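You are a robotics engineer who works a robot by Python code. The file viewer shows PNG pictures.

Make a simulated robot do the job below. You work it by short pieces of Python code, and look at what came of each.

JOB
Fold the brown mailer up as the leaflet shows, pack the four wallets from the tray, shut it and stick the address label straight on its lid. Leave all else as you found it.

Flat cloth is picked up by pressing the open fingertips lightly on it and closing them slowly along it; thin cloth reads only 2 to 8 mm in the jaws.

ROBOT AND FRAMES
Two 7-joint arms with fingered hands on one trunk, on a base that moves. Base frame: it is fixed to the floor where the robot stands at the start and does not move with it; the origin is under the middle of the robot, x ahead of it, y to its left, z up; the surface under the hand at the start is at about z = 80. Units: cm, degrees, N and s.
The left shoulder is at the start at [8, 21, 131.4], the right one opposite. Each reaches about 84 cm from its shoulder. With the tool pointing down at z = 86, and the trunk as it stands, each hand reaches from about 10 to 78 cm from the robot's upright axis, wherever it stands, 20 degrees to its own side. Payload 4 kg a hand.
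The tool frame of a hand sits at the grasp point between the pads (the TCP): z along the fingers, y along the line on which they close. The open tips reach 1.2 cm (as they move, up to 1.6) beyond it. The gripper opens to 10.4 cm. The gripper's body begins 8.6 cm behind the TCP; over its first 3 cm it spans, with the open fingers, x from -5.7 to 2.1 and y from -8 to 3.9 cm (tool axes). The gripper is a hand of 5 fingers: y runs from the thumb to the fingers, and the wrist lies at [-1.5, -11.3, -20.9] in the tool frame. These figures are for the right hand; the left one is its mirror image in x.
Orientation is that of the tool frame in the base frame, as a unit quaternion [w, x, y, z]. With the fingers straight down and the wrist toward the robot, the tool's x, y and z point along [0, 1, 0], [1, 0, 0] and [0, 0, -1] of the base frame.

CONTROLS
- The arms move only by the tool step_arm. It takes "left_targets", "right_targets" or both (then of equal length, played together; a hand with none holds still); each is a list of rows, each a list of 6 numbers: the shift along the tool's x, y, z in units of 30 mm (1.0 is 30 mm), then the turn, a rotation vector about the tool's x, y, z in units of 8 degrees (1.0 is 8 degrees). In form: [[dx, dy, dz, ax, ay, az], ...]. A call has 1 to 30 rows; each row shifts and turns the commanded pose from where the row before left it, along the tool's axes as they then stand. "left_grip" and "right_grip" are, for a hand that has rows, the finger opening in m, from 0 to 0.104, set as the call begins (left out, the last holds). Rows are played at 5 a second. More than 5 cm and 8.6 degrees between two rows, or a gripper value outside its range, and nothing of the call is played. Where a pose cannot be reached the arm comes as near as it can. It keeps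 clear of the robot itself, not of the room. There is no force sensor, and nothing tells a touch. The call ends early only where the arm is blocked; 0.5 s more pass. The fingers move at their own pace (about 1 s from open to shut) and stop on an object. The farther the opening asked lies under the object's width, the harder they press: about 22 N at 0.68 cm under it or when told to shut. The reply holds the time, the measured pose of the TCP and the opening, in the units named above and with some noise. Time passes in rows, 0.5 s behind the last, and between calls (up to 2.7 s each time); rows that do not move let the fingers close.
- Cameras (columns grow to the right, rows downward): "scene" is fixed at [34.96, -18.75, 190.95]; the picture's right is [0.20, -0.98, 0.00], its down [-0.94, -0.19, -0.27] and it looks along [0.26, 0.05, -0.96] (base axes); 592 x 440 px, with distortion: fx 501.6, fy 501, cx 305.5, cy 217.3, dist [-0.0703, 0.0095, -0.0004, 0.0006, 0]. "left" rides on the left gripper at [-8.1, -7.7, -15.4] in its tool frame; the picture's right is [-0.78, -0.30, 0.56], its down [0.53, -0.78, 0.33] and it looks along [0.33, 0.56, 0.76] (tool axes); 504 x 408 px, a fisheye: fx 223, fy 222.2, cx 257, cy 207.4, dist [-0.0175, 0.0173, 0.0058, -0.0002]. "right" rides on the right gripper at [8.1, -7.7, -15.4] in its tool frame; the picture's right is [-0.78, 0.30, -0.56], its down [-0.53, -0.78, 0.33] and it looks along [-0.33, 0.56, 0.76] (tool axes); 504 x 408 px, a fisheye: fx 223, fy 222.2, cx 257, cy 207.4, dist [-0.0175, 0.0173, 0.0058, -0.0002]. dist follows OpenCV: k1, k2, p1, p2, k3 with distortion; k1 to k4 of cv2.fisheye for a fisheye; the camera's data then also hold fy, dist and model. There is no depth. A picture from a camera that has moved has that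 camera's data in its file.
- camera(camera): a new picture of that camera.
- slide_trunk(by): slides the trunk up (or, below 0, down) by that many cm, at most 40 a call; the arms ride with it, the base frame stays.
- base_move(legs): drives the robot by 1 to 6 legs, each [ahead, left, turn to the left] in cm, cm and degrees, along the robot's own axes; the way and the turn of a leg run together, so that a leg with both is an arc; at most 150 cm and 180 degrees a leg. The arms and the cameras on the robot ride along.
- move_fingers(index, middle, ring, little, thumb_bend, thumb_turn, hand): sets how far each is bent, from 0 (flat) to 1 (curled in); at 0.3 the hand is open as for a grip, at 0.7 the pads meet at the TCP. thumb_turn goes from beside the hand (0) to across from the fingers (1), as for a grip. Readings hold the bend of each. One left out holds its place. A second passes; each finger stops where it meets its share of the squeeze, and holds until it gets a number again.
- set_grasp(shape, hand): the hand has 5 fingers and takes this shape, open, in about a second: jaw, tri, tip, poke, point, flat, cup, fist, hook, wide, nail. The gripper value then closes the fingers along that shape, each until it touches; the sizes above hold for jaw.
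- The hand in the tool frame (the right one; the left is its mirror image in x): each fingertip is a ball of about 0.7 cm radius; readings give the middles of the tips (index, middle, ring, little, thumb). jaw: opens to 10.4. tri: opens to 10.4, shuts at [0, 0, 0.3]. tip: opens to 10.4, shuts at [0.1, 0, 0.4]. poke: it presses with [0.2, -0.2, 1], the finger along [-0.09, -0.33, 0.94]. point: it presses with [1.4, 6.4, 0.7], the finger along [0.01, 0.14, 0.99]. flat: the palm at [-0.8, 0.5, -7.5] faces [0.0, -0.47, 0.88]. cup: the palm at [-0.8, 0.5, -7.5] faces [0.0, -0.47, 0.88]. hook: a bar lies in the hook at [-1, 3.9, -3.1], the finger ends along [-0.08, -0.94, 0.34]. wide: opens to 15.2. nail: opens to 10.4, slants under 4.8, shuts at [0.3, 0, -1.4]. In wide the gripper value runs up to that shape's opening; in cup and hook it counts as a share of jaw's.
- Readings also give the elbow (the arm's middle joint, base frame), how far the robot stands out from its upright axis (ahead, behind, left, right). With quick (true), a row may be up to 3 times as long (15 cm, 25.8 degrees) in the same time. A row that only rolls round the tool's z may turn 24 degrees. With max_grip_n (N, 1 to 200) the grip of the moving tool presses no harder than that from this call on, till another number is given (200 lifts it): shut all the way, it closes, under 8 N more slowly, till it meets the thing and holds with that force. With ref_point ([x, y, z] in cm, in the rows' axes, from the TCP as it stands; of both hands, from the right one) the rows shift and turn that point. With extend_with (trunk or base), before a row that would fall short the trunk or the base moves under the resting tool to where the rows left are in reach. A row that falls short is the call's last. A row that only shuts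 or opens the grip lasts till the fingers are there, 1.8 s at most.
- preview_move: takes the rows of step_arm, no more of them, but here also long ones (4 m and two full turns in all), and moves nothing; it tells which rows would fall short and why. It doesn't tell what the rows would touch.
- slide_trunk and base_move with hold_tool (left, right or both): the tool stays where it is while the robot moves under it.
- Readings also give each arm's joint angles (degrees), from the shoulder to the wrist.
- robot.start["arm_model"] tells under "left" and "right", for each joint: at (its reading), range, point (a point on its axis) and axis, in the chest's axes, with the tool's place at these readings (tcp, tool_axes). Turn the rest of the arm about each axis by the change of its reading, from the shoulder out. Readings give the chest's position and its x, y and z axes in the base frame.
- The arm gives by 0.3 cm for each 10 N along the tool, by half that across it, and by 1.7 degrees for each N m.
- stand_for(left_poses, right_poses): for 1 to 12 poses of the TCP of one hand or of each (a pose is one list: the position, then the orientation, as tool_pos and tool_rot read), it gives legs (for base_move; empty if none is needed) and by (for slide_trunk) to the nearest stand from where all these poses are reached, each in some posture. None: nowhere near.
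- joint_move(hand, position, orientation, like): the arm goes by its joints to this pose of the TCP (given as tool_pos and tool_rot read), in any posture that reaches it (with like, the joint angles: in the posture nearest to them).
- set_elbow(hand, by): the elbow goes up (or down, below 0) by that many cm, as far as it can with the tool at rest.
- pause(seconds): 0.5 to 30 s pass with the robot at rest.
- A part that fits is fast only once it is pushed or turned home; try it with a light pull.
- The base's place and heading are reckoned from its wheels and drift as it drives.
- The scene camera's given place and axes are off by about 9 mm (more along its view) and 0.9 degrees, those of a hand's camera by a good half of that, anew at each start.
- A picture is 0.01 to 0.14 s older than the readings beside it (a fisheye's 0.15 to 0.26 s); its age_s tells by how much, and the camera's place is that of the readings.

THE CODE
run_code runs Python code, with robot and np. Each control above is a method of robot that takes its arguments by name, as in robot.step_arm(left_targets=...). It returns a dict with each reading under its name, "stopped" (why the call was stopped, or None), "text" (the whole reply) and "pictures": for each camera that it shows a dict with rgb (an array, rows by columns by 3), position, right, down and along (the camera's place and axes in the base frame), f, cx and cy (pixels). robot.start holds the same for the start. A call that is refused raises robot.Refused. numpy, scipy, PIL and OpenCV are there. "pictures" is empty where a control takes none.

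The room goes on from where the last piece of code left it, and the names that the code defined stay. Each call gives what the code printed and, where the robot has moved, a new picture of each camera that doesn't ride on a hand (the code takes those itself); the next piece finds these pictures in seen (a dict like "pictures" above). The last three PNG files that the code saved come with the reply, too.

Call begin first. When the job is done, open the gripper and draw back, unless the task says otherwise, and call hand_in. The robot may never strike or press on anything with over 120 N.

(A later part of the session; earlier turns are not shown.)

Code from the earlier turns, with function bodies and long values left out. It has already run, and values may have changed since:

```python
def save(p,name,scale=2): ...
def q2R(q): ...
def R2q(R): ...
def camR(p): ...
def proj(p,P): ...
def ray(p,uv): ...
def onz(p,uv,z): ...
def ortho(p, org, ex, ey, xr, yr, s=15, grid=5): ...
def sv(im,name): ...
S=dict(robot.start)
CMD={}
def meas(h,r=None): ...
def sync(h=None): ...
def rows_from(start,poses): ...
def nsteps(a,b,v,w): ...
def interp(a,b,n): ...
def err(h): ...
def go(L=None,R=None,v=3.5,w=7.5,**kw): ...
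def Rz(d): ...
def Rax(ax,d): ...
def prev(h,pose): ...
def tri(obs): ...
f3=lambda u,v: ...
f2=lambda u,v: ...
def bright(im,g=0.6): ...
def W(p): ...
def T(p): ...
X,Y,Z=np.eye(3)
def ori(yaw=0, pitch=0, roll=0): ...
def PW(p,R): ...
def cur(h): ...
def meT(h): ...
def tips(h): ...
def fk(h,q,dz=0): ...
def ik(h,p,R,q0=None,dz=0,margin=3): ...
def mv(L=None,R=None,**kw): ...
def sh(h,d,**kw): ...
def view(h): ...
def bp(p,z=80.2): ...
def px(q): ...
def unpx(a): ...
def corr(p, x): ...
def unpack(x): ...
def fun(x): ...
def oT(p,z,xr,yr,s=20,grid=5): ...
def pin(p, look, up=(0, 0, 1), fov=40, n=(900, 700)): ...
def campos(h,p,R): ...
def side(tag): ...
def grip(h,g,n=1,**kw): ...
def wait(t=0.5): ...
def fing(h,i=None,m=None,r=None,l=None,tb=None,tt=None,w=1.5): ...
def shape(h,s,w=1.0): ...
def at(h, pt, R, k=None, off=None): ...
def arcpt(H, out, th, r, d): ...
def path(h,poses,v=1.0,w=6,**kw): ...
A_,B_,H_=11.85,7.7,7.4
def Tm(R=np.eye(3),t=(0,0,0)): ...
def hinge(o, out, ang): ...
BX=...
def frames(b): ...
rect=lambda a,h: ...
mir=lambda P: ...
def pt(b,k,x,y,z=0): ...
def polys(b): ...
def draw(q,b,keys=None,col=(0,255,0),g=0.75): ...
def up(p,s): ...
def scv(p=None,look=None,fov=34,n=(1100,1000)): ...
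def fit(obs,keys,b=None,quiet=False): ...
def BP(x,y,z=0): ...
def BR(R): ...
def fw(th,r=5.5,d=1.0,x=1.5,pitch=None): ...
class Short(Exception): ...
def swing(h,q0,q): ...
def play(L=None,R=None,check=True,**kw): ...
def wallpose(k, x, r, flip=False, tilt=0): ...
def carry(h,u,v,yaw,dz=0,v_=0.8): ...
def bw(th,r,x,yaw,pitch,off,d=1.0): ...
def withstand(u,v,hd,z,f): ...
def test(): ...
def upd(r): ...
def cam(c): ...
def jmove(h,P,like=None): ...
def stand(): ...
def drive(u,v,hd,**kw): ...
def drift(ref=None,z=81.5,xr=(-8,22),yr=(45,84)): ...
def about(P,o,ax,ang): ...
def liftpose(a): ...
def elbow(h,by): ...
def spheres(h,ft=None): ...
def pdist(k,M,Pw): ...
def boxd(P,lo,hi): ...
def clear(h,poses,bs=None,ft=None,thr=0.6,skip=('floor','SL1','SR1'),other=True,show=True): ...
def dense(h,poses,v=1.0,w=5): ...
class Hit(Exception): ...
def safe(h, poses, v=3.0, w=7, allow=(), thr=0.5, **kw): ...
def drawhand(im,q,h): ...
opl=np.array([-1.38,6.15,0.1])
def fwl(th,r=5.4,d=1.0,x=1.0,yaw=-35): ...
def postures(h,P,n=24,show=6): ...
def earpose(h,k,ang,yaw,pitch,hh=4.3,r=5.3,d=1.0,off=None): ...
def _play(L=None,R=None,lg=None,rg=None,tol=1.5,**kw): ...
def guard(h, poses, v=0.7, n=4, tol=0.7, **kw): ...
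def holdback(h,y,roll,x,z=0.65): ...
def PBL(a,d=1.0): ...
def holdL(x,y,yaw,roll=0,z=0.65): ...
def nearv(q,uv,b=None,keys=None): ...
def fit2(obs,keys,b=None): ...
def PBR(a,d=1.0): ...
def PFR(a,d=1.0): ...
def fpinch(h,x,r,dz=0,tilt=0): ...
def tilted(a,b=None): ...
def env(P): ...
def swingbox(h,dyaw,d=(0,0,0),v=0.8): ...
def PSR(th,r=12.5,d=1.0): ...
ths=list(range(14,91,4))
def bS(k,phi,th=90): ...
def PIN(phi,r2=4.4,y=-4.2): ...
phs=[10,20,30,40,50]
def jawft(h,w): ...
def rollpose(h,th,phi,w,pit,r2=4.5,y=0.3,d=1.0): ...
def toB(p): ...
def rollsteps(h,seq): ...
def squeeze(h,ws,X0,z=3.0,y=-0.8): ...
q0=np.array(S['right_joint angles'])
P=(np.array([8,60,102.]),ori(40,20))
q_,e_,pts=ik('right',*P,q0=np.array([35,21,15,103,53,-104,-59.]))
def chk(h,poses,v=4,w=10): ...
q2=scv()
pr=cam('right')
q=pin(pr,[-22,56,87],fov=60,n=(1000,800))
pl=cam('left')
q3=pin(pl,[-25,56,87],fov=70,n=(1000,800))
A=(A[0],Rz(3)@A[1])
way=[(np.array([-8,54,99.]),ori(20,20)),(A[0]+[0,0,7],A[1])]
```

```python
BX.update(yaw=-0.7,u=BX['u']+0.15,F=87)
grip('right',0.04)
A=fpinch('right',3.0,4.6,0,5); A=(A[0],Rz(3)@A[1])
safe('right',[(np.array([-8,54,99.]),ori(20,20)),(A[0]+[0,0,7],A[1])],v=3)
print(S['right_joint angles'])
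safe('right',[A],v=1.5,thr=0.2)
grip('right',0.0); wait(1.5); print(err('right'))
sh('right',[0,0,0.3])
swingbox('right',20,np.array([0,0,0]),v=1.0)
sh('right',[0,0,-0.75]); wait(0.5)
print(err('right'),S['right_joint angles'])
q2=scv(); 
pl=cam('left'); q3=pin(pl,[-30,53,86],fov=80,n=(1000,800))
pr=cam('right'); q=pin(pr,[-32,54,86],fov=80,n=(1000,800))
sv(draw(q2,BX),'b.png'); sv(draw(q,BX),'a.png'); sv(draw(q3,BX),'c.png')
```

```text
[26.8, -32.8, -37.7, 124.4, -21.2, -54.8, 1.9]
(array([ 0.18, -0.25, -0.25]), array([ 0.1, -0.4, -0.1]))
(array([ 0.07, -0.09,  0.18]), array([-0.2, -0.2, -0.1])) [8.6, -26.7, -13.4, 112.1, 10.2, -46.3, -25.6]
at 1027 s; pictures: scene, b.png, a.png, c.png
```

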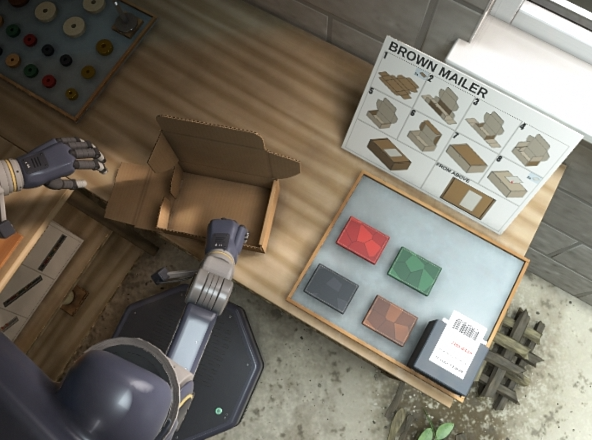

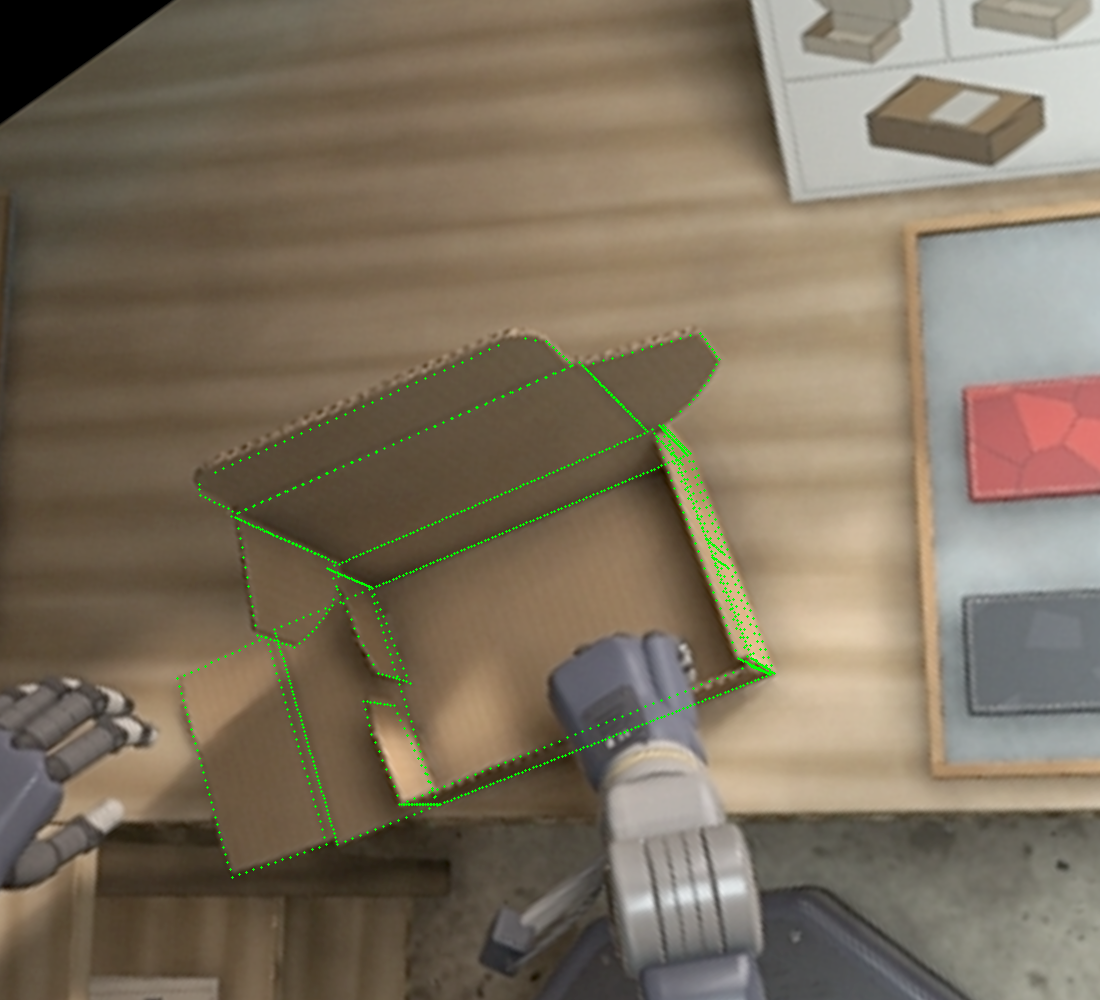

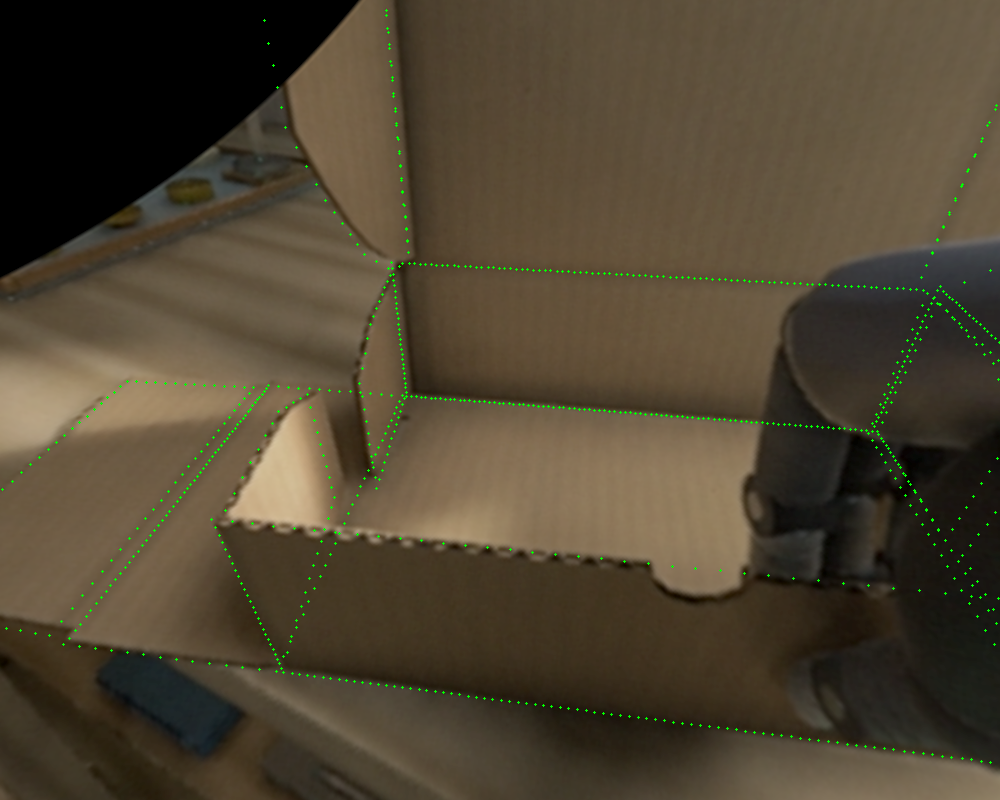

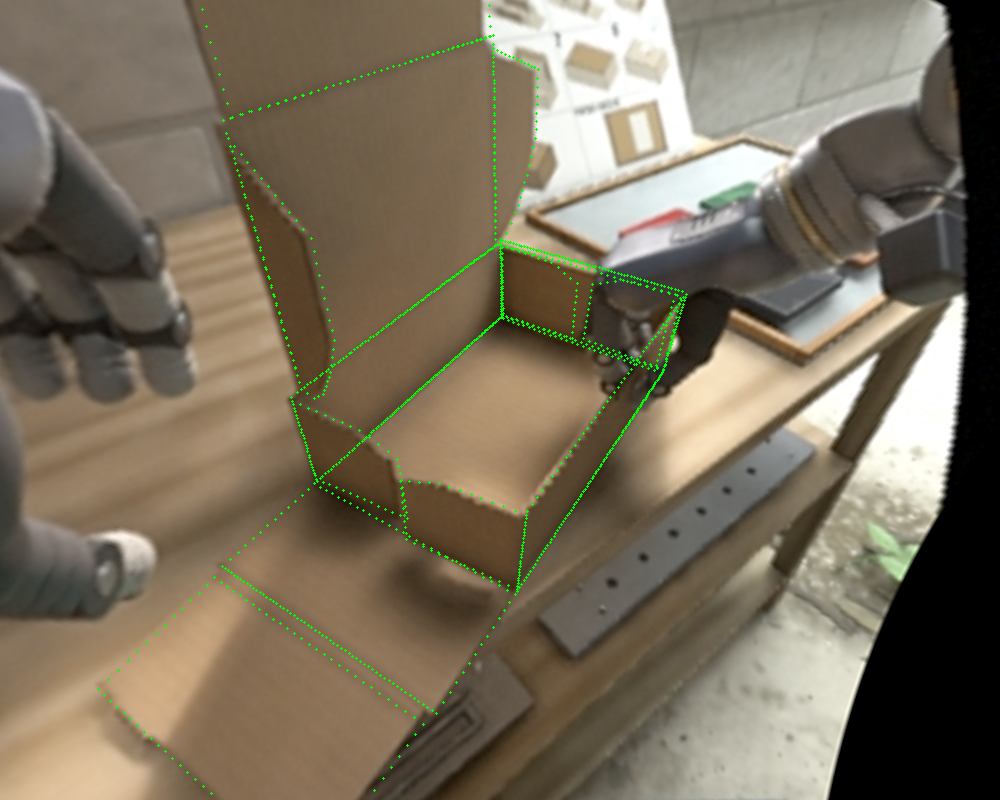

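```python
shape('left','point',2.0)
def PDL(a,dd=0,b=None,s=7.3):
    b=dict(BX if b is None else b,DL=a)
    return at('left',pt(b,'DL',s,np.interp(a,[40,74],[5.0,5.2]),np.interp(a,[45,74],[0.7,1.25])+dd),BR(ori(-38,45)),off=opl)
aa=[74,66,58,50,40,30,20,10,0]
P0=PDL(74,1.2); f=P0[1][:,2]*[1,1,0]
way=[(P0[0]-7*f+[-2,0,1],P0[1]),(P0[0]-4*f,P0[1]),P0]
clear('left',dense('left',way),thr=1.0); clear('left',[PDL(a) for a in aa],[dict(BX,DL=a) for a in aa],thr=1.0); Q=chk('left',way+[PDL(a) for a in aa])
```

```text
clear left DL/idx2 0.9@15
clear left DL/idx1 1.0@0; DL/idx2 -0.2@0
left min [  25.  -43.  -20.   99.   61.  -62. -119.    0.] max [ 40.4 -26.8   0.6 125.2  93.4 -45.7 -73.8   0. ]
at 1031 s; pictures: scene
```

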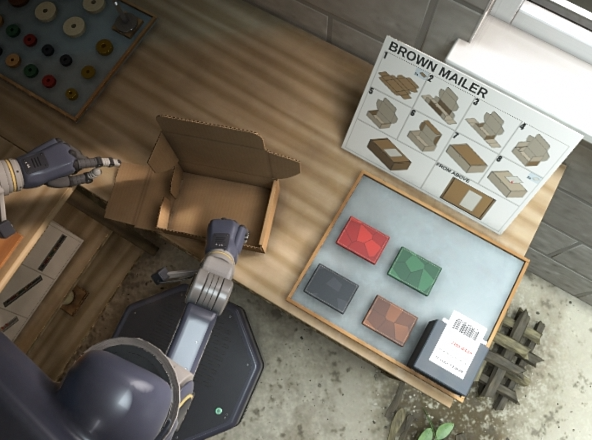

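```python
safe('left',way,v=2.5)
ok=guard('left',[PDL(a) for a in aa],v=0.8)
BX['DL']=0; wait(0.5); print(ok,err('left'),err('right'),S['left_joint angles'])
q2=scv(); 
pl=cam('left'); q3=pin(pl,[-36,58,92],fov=80,n=(1000,800))
sv(draw(q2,BX),'b.png'); sv(draw(q3,BX),'c.png')
```

```text
True (array([-0.3 ,  0.19, -0.12]), array([ 0.1,  0.1, -0.3])) (array([0.07, 0.07, 0.05]), array([-0.1, -0.3, -0.3])) [20.7, -26.4, -2.6, 99.3, 95.0, -43.6, -106.5]
at 1040 s; pictures: scene, b.png, c.png
```

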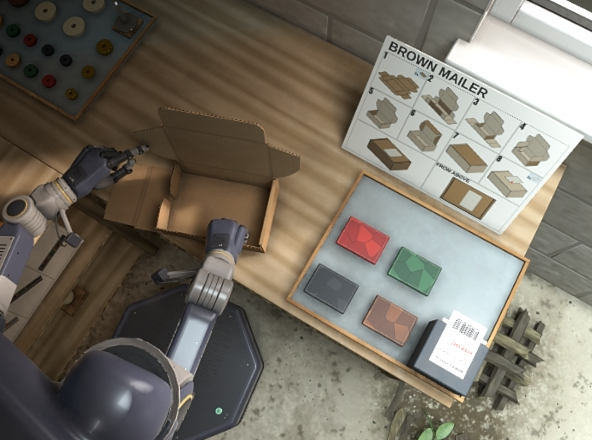

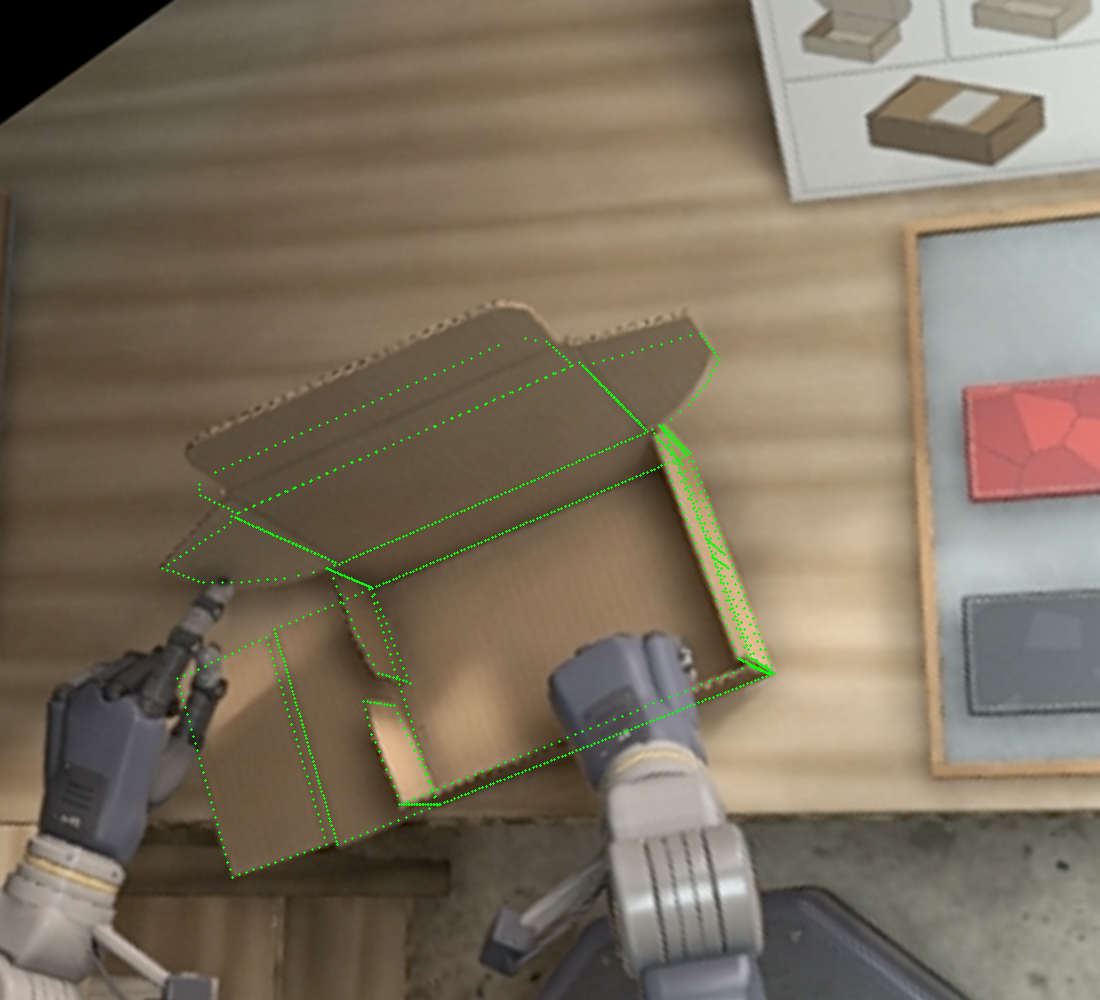

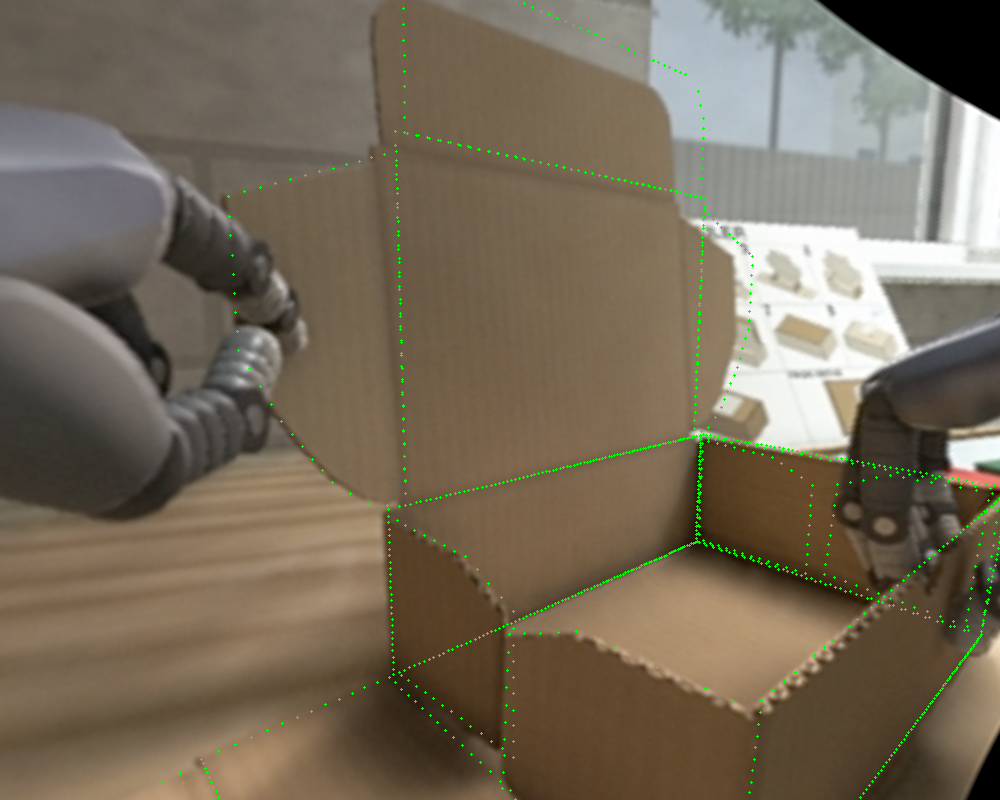

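```python
ok=guard('left',[PDL(a,b=dict(BX,lid=l)) for a,l in ((0,-4),(-8,-7),(-16,-8),(-24,-8),(-32,-8))],v=0.8)
wait(2.5); BX.update(DL=-32,lid=-8)
q2=scv(); sv(draw(q2,BX),'a.png')
path('left',[PDL(a,b=dict(BX,lid=l)) for a,l in ((-15,-6),(0,-3),(15,0),(30,0))],v=1.2)
p,R=cur('left'); mv(L=(p+[-3,-5,0],R),v=2); wait(1)
BX.update(DL=5,lid=-4)
q2=scv(); 
pl=cam('left'); q3=pin(pl,[-36,58,92],fov=80,n=(1000,800))
sv(draw(q2,BX),'b.png'); sv(draw(q3,BX),'c.png')
```

```text
at 1049 s; pictures: scene, a.png, b.png, c.png
```

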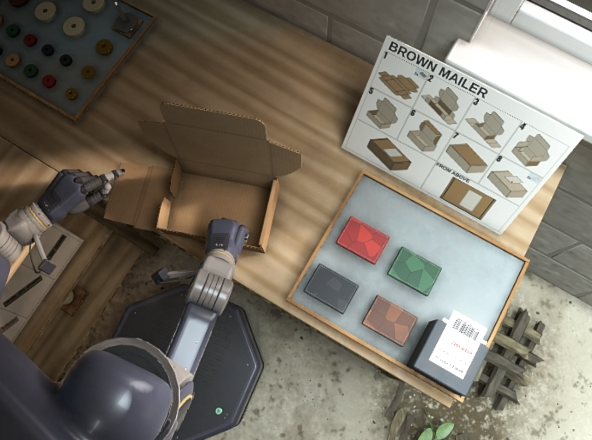

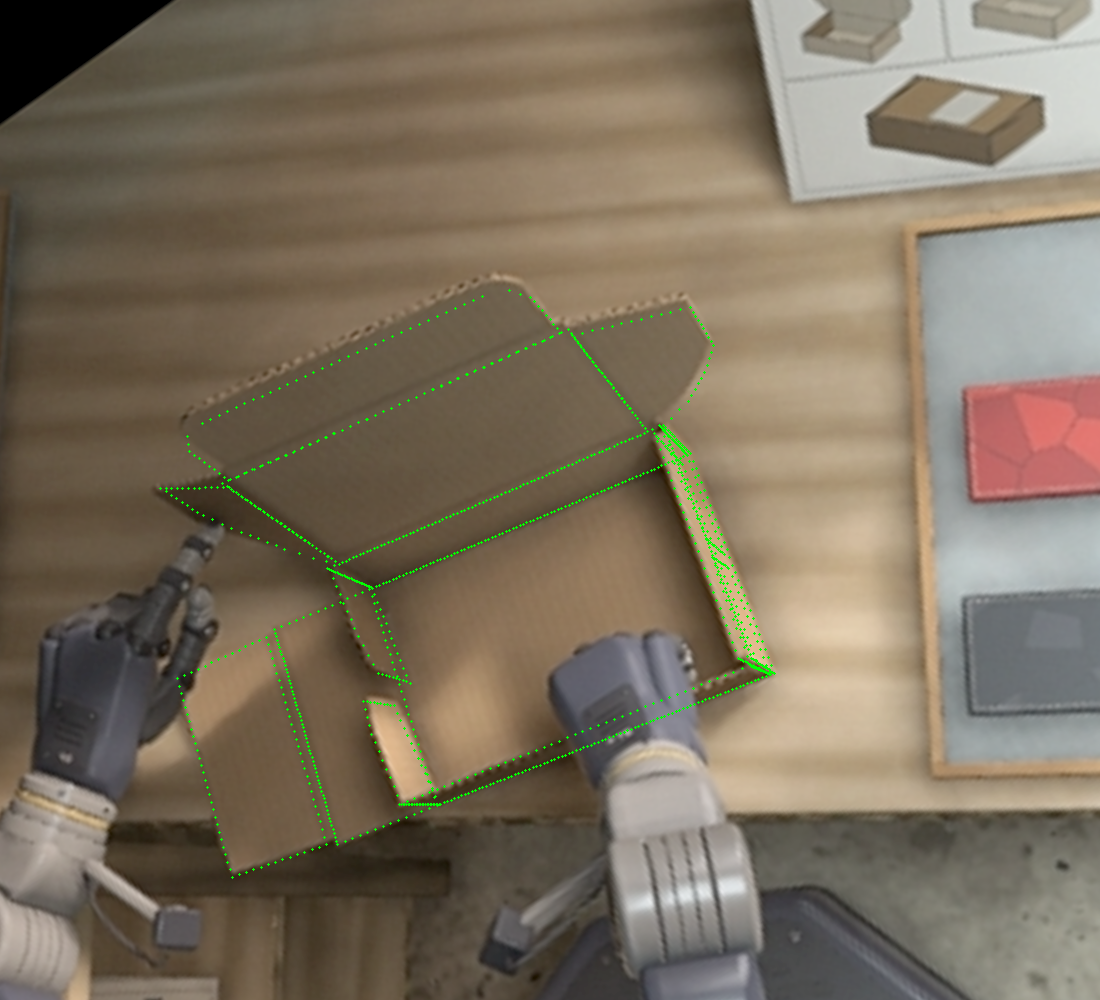

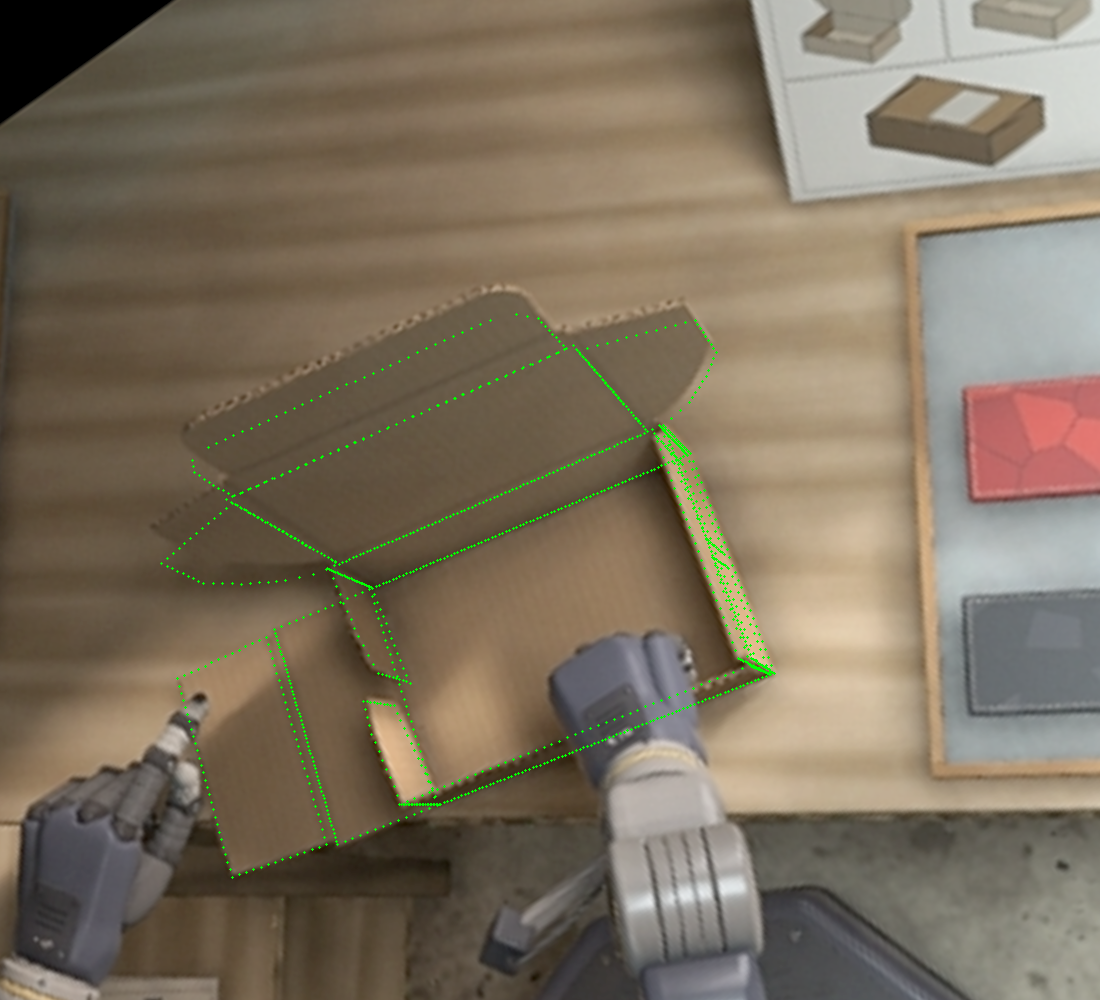

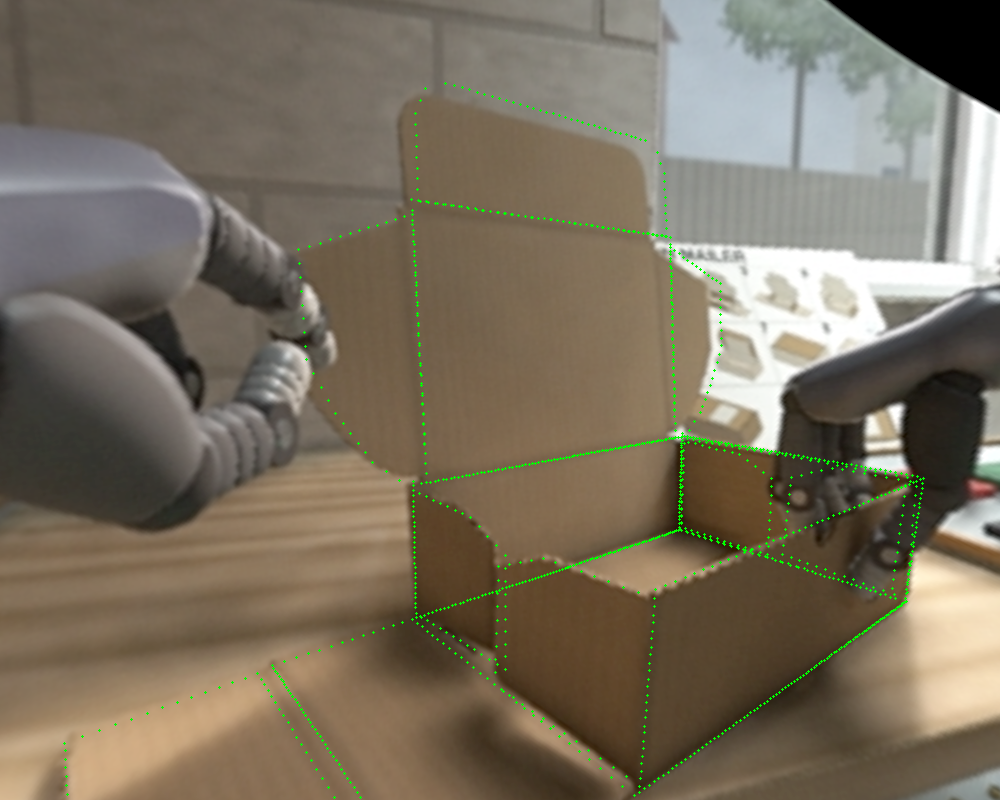

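```python
BX.update(DL=-8,lid=-8)
c=BP(-24.6,-5.2); print(c,pt(BX,'SL2',-7.15,7.15,0),pt(BX,'SL2',7.15,7.15,0))
Rf=BR(ori(-34,48))
Pa=at('left',[c[0],min(c[1],42.7),77.4],Rf,off=opl)
way=[at('left',[c[0]-2,38,90],Rf,off=opl),at('left',[c[0]-1.5,36.5,82],Rf,off=opl),at('left',[c[0]-1,37,77.2],Rf,off=opl),Pa]
def PSL(th,r=12.5,d=1.0):
    y=np.interp(th,[10,40],[-5.0,-4.2]); 
    return at('left',arcpt(BP(-A_,y),BR(-X),th,r,d),BR(ori(-np.interp(th,[10,40,90],[34,50,70]),np.interp(th,[10,90],[48,45]))),off=opl)
Pb=at('left',[c[0],min(c[1],42.7),81.2],Rf,off=opl)
clear('left',dense('left',way),thr=2.0); Q=chk('left',way+[Pb]+[PSL(t) for t in ths])
clear('left',[PSL(t) for t in ths],[dict(BX,SL=t) for t in ths],thr=1.5)
q_,e_,pts=ik('left',*Pa,q0=Q[10,:7]); print(q_.round(0),np.round(pts,0))
```

```text
[-48.30688353  43.1080145   80.05      ] [-50.04075886  40.43470637  80.05      ] [-54.76711468  53.93105998  80.05      ]
clear left SL2/idx1 0.2@34; SL2/idx2 -0.3@34; side/lit1 1.3@24; side/palm -0.3@22; side/wrist -3.6@23; table/idx2 0.8@34
left min [  -0.  -42.   10.   47.   93.  -86. -151.    0.] max [  23.5  -21.2   31.8   99.8  116.8  -59.2 -107.9    0. ]
clear left SL2/idx1 -0.1@3; SL2/idx2 -0.9@1; SL2/thumb2 1.3@1; side/palm 0.6@2; side/wrist -3.0@1
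[  20.  -22.   21.   51.  116.  -78. -150.] [[-50.  19. 137.]
 [-50.  19. 130.]
 [-49.  16. 122.]
 [-44.   8. 103.]
 [-49.  12.  96.]
 [-58.  17.  78.]
 [-56.  24.  78.]]
at 1049 s; pictures: none, as the robot has not moved
```

```python
for yw,pit in ((-20,48),(-20,42),(-24,42),(-15,45)):
    Rf=BR(ori(yw,pit))
    Pa=at('left',[c[0],42.7,77.3],Rf,off=opl)
    way=[at('left',[c[0]-1,38,90],Rf,off=opl),at('left',[c[0]-0.5,36.5,82],Rf,off=opl),at('left',[c[0]-0.5,37.5,77.2],Rf,off=opl),Pa]
    def PSL(th,r=12.5,d=1.0):
        y=np.interp(th,[10,40],[-5.0,-4.2]); 
        return at('left',arcpt(BP(-A_,y),BR(-X),th,r,d),BR(ori(-np.interp(th,[10,25,55,90],[-yw,-yw+4,50,70]),np.interp(th,[10,90],[pit,45]))),off=opl)
    Pb=at('left',[c[0],42.7,81.2],Rf,off=opl)
    print(yw,pit); clear('left',dense('left',way),thr=3.0); Q=chk('left',way+[Pb]+[PSL(t) for t in ths])
    clear('left',[PSL(t) for t in ths],[dict(BX,SL=t) for t in ths],thr=3)
    L=[PW(*P) for P in dense('left',way+[Pb],2.5,7)]; print(robot.preview_move(left_targets=rows_from(CMD['left'],L[:30]))['text'][:200])
```

```text
-20 48
clear left SL2/idx1 0.7@34; SL2/idx2 0.0@34; SL2/thumb2 2.9@34; table/idx2 0.8@34
left min [   4.  -50.    7.   49.   92.  -81. -157.    0.] max [  37.4  -20.8   18.9  100.7  123.6  -56.3 -107.8    0. ]
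clear left SL2/idx1 -0.4@5; SL2/idx2 -0.9@5; SL2/mid1 2.6@0; SL2/mid2 2.9@0; SL2/thumb2 1.3@3; side/wrist 2.2@6; table/idx2 1.8@0
every row is in reach
left fingertips at the last pose, as now bent (base frame): [[55.7, 31.9, 81.5], [48.0, 37.1, 80.1], [48.0, 38.7, 80.2], [48.1, 39.9, 80.5], [51.7, 32.9, 80.9]]
-20 42
clear left SL2/idx1 0.4@34; SL2/idx2 -0.3@34; SL2/thumb2 2.6@34; table/idx2 0.8@34
left min [   4.  -54.    6.   60.   92.  -76. -152.    0.] max [  38.1  -20.8   16.9  102.4  119.8  -54.7 -107.8    0. ]
clear left SL2/idx1 -0.2@5; SL2/idx2 -0.9@0; SL2/mid1 2.3@0; SL2/mid2 2.6@0; SL2/thumb2 1.1@3; table/idx2 1.8@0
every row is in reach
left fingertips at the last pose, as now bent (base frame): [[55.7, 31.9, 81.4], [47.9, 37.2, 81.1], [47.9, 38.8, 81.2], [48.0, 40.0, 81.5], [51.7, 32.9, 81.3]]
-24 42
clear left SL2/idx1 0.4@34; SL2/idx2 -0.4@34; SL2/thumb2 2.6@34; side/wrist 2.0@26; table/idx2 0.8@34
left min [   3.  -52.    8.   60.   92.  -76. -150.    0.] max [  33.5  -20.9   19.   102.2  117.9  -55.5 -107.8    0. ]
clear left SL2/idx1 -0.2@5; SL2/idx2 -0.9@0; SL2/mid1 2.3@0; SL2/mid2 2.6@0; SL2/thumb2 1.1@3; side/wrist 2.9@0; table/idx2 1.8@0
every row is in reach
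left fingertips at the last pose, as now bent (base frame): [[55.7, 31.9, 81.5], [48.3, 37.7, 81.1], [48.4, 39.3, 81.3], [48.6, 40.5, 81.6], [51.7, 33.2, 81.3]]
-15 45
clear left SL2/idx1 0.6@34; SL2/idx2 -0.1@34; SL2/thumb2 2.8@34; table/idx2 0.8@34
left min [   5.  -54.    4.   55.   91.  -77. -157.    0.] max [  43.5  -20.7   16.5  101.8  124.   -54.6 -107.8    0. ]
clear left SL2/idx1 -0.3@6; SL2/idx2 -0.9@5; SL2/mid1 2.5@0; SL2/mid2 2.8@0; SL2/thumb2 1.1@2; table/idx2 1.8@0
every row is in reach
left fingertips at the last pose, as now bent (base frame): [[55.7, 31.9, 81.5], [47.5, 36.4, 80.6], [47.3, 38.0, 80.8], [47.4, 39.2, 81.0], [51.6, 32.5, 81.1]]
at 1049 s; pictures: scene
```

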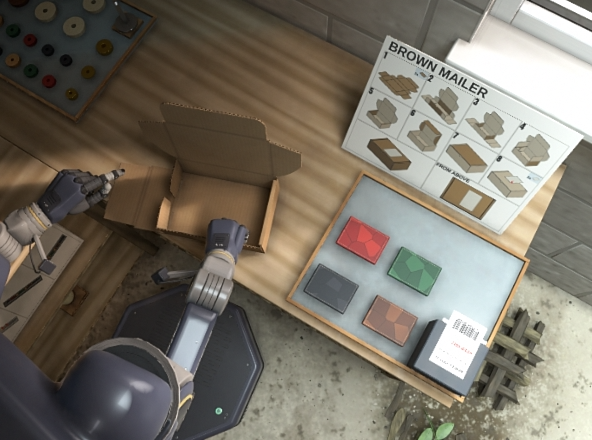

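```python
yw,pit=-20,44
Rf=BR(ori(yw,pit))
Pa=at('left',[c[0],42.7,77.3],Rf,off=opl); Pb=at('left',[c[0],42.7,81.2],Rf,off=opl)
way=[at('left',[c[0]-1,38,90],Rf,off=opl),at('left',[c[0]-0.5,36.5,82],Rf,off=opl),at('left',[c[0]-0.5,37.5,77.2],Rf,off=opl)]
sh('right',[0,0,-0.25])
safe('left',way,v=2.5); print(S['left_joint angles'],T(S['left_elbow']).round(0),err('left'))
path('left',[Pa],v=1.0)
ok=guard('left',[Pb],v=0.7); wait(0.5); print(ok,err('right'))
BX['SL']=11
q2=scv(); sv(draw(q2,BX),'b.png')
pr=cam('right'); q=pin(pr,[-40,48,83],fov=80,n=(1000,800)); sv(draw(q,BX),'a.png')
pl=cam('left'); q3=pin(pl,[-40,48,82],fov=80,n=(1000,800)); sv(draw(q3,BX),'c.png')
```

```text
[20.7, -35.4, 15.1, 55.5, 135.8, -71.3, -159.1] [-41.   3. 107.] (array([-0.31,  0.34, -0.16]), array([ 0.1, -0.1,  0.1]))
True (array([ 0.15, -0.12,  0.43]), array([-0.1, -0.3, -0.1]))
at 1057 s; pictures: scene, b.png, a.png, c.png
```

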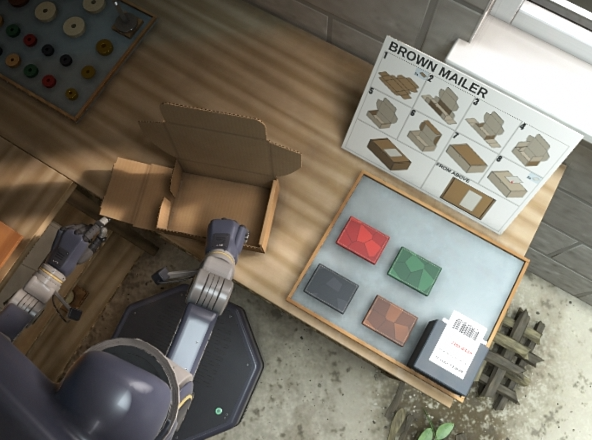

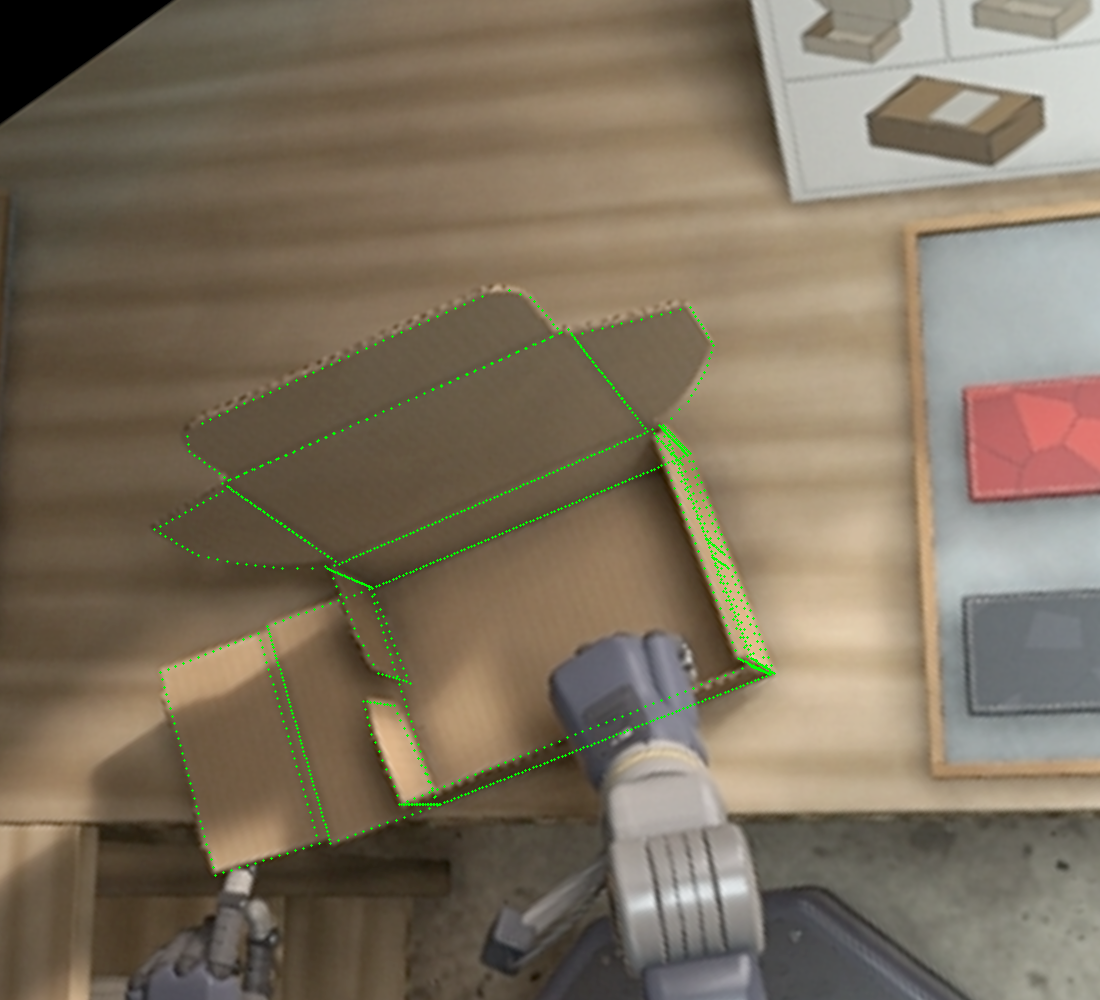

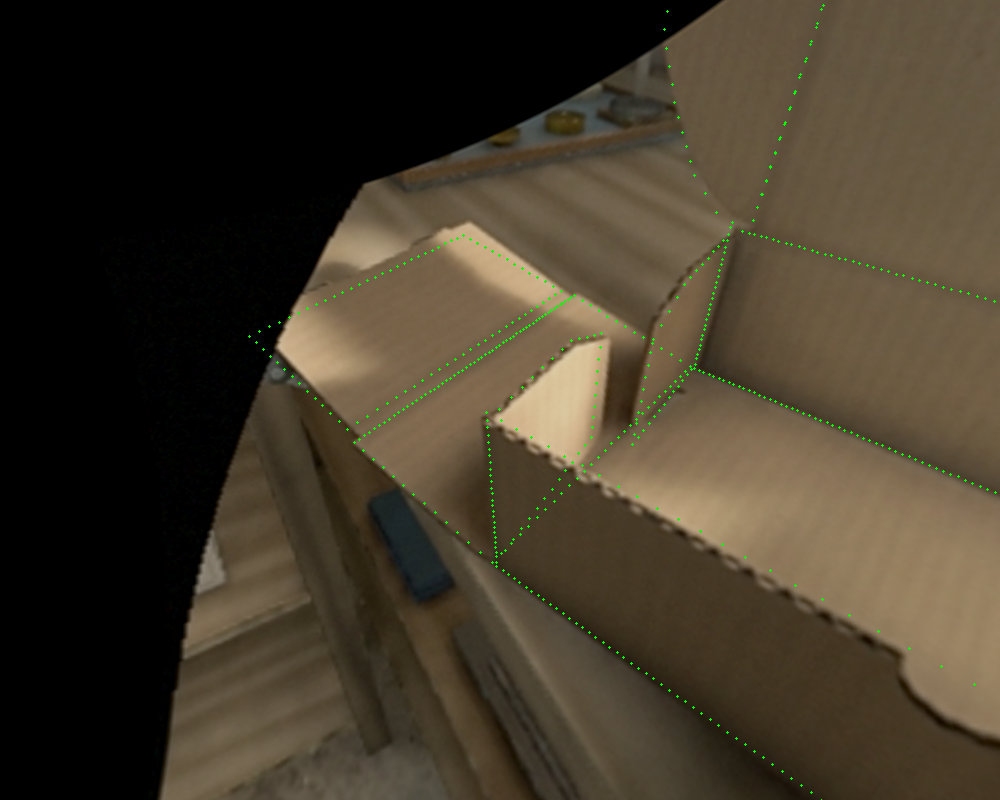

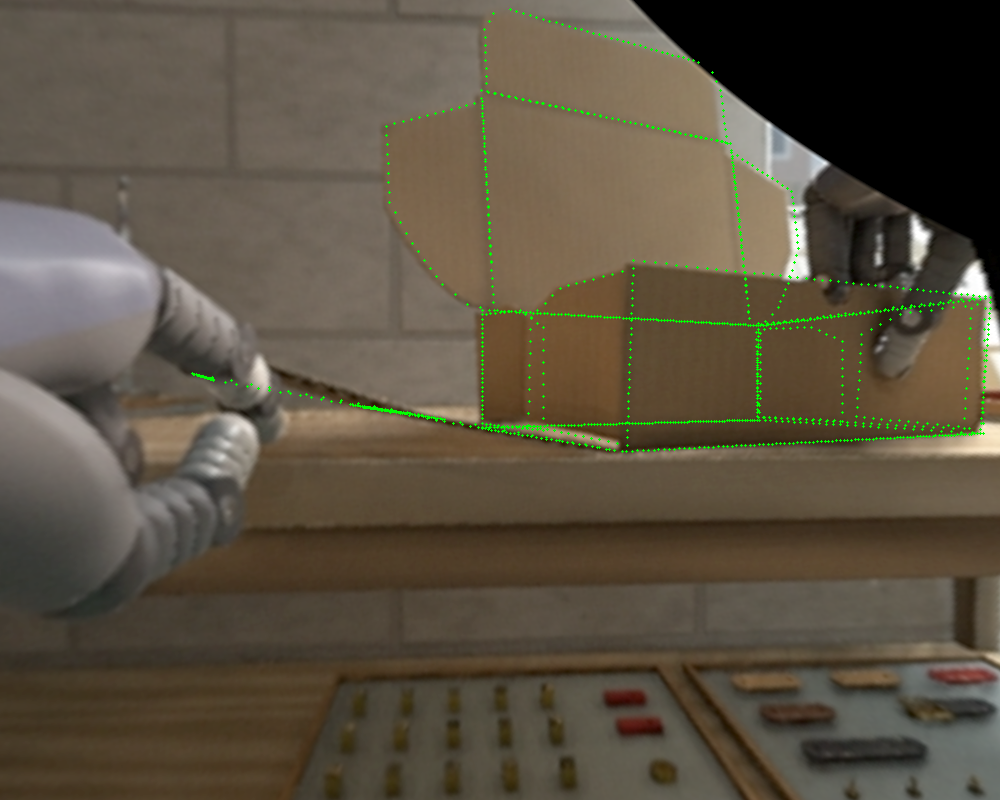

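```python
def PSL(th,r=12.5,d=1.0):
    y=np.interp(th,[10,40],[-5.2,-4.2]); 
    return at('left',arcpt(BP(-A_,y),BR(-X),th,r,d),BR(ori(-np.interp(th,[10,25,55,90],[20,24,50,70]),np.interp(th,[10,90],[44,45]))),off=opl)
def PINL(phi,r2=4.4,y=-4.2): 
    return at('left',pt(bS('SL',phi),'SL2',y,r2,-1.0),BR(ori(-70,np.interp(phi,[0,90],[45,25]))),off=opl)
print(PINL(0)[0],PSL(90)[0])
clear('left',[PINL(f) for f in phs],[bS('SL',f) for f in phs],thr=1.5)
ok=guard('left',[PSL(t) for t in ths]+[PSL(92)],v=1.0)
print(ok,err('left'),err('right'),S['left_joint angles'])
BX.update(bS('SL',5)); 
pr=cam('right'); q=pin(pr,[-36,50,86],fov=80,n=(1000,800)); sv(draw(q,BX),'a.png')
if ok:
    ok=guard('left',[PINL(f) for f in phs],v=0.8); BX.update(bS('SL',50)); wait(1)
q2=scv(); sv(draw(q2,BX),'b.png')
pr=cam('right'); q=pin(pr,[-33,50,86],fov=80,n=(1000,800)); sv(draw(q,BX),'c.png')
```

```text
[-41.84172522  46.20408462  88.29200397] [-41.84172522  46.20408462  88.27200397]
clear left SL2/idx2 -0.0@0
True (array([-0.17,  0.1 ,  0.16]), array([-0. ,  0.3,  0.2])) (array([ 0.15, -0.14,  0.34]), array([-0.2, -0.4, -0.1])) [-24.4, -26.8, 28.7, 92.1, 105.2, -63.0, -109.6]
at 1067 s; pictures: scene, a.png, b.png, c.png
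```

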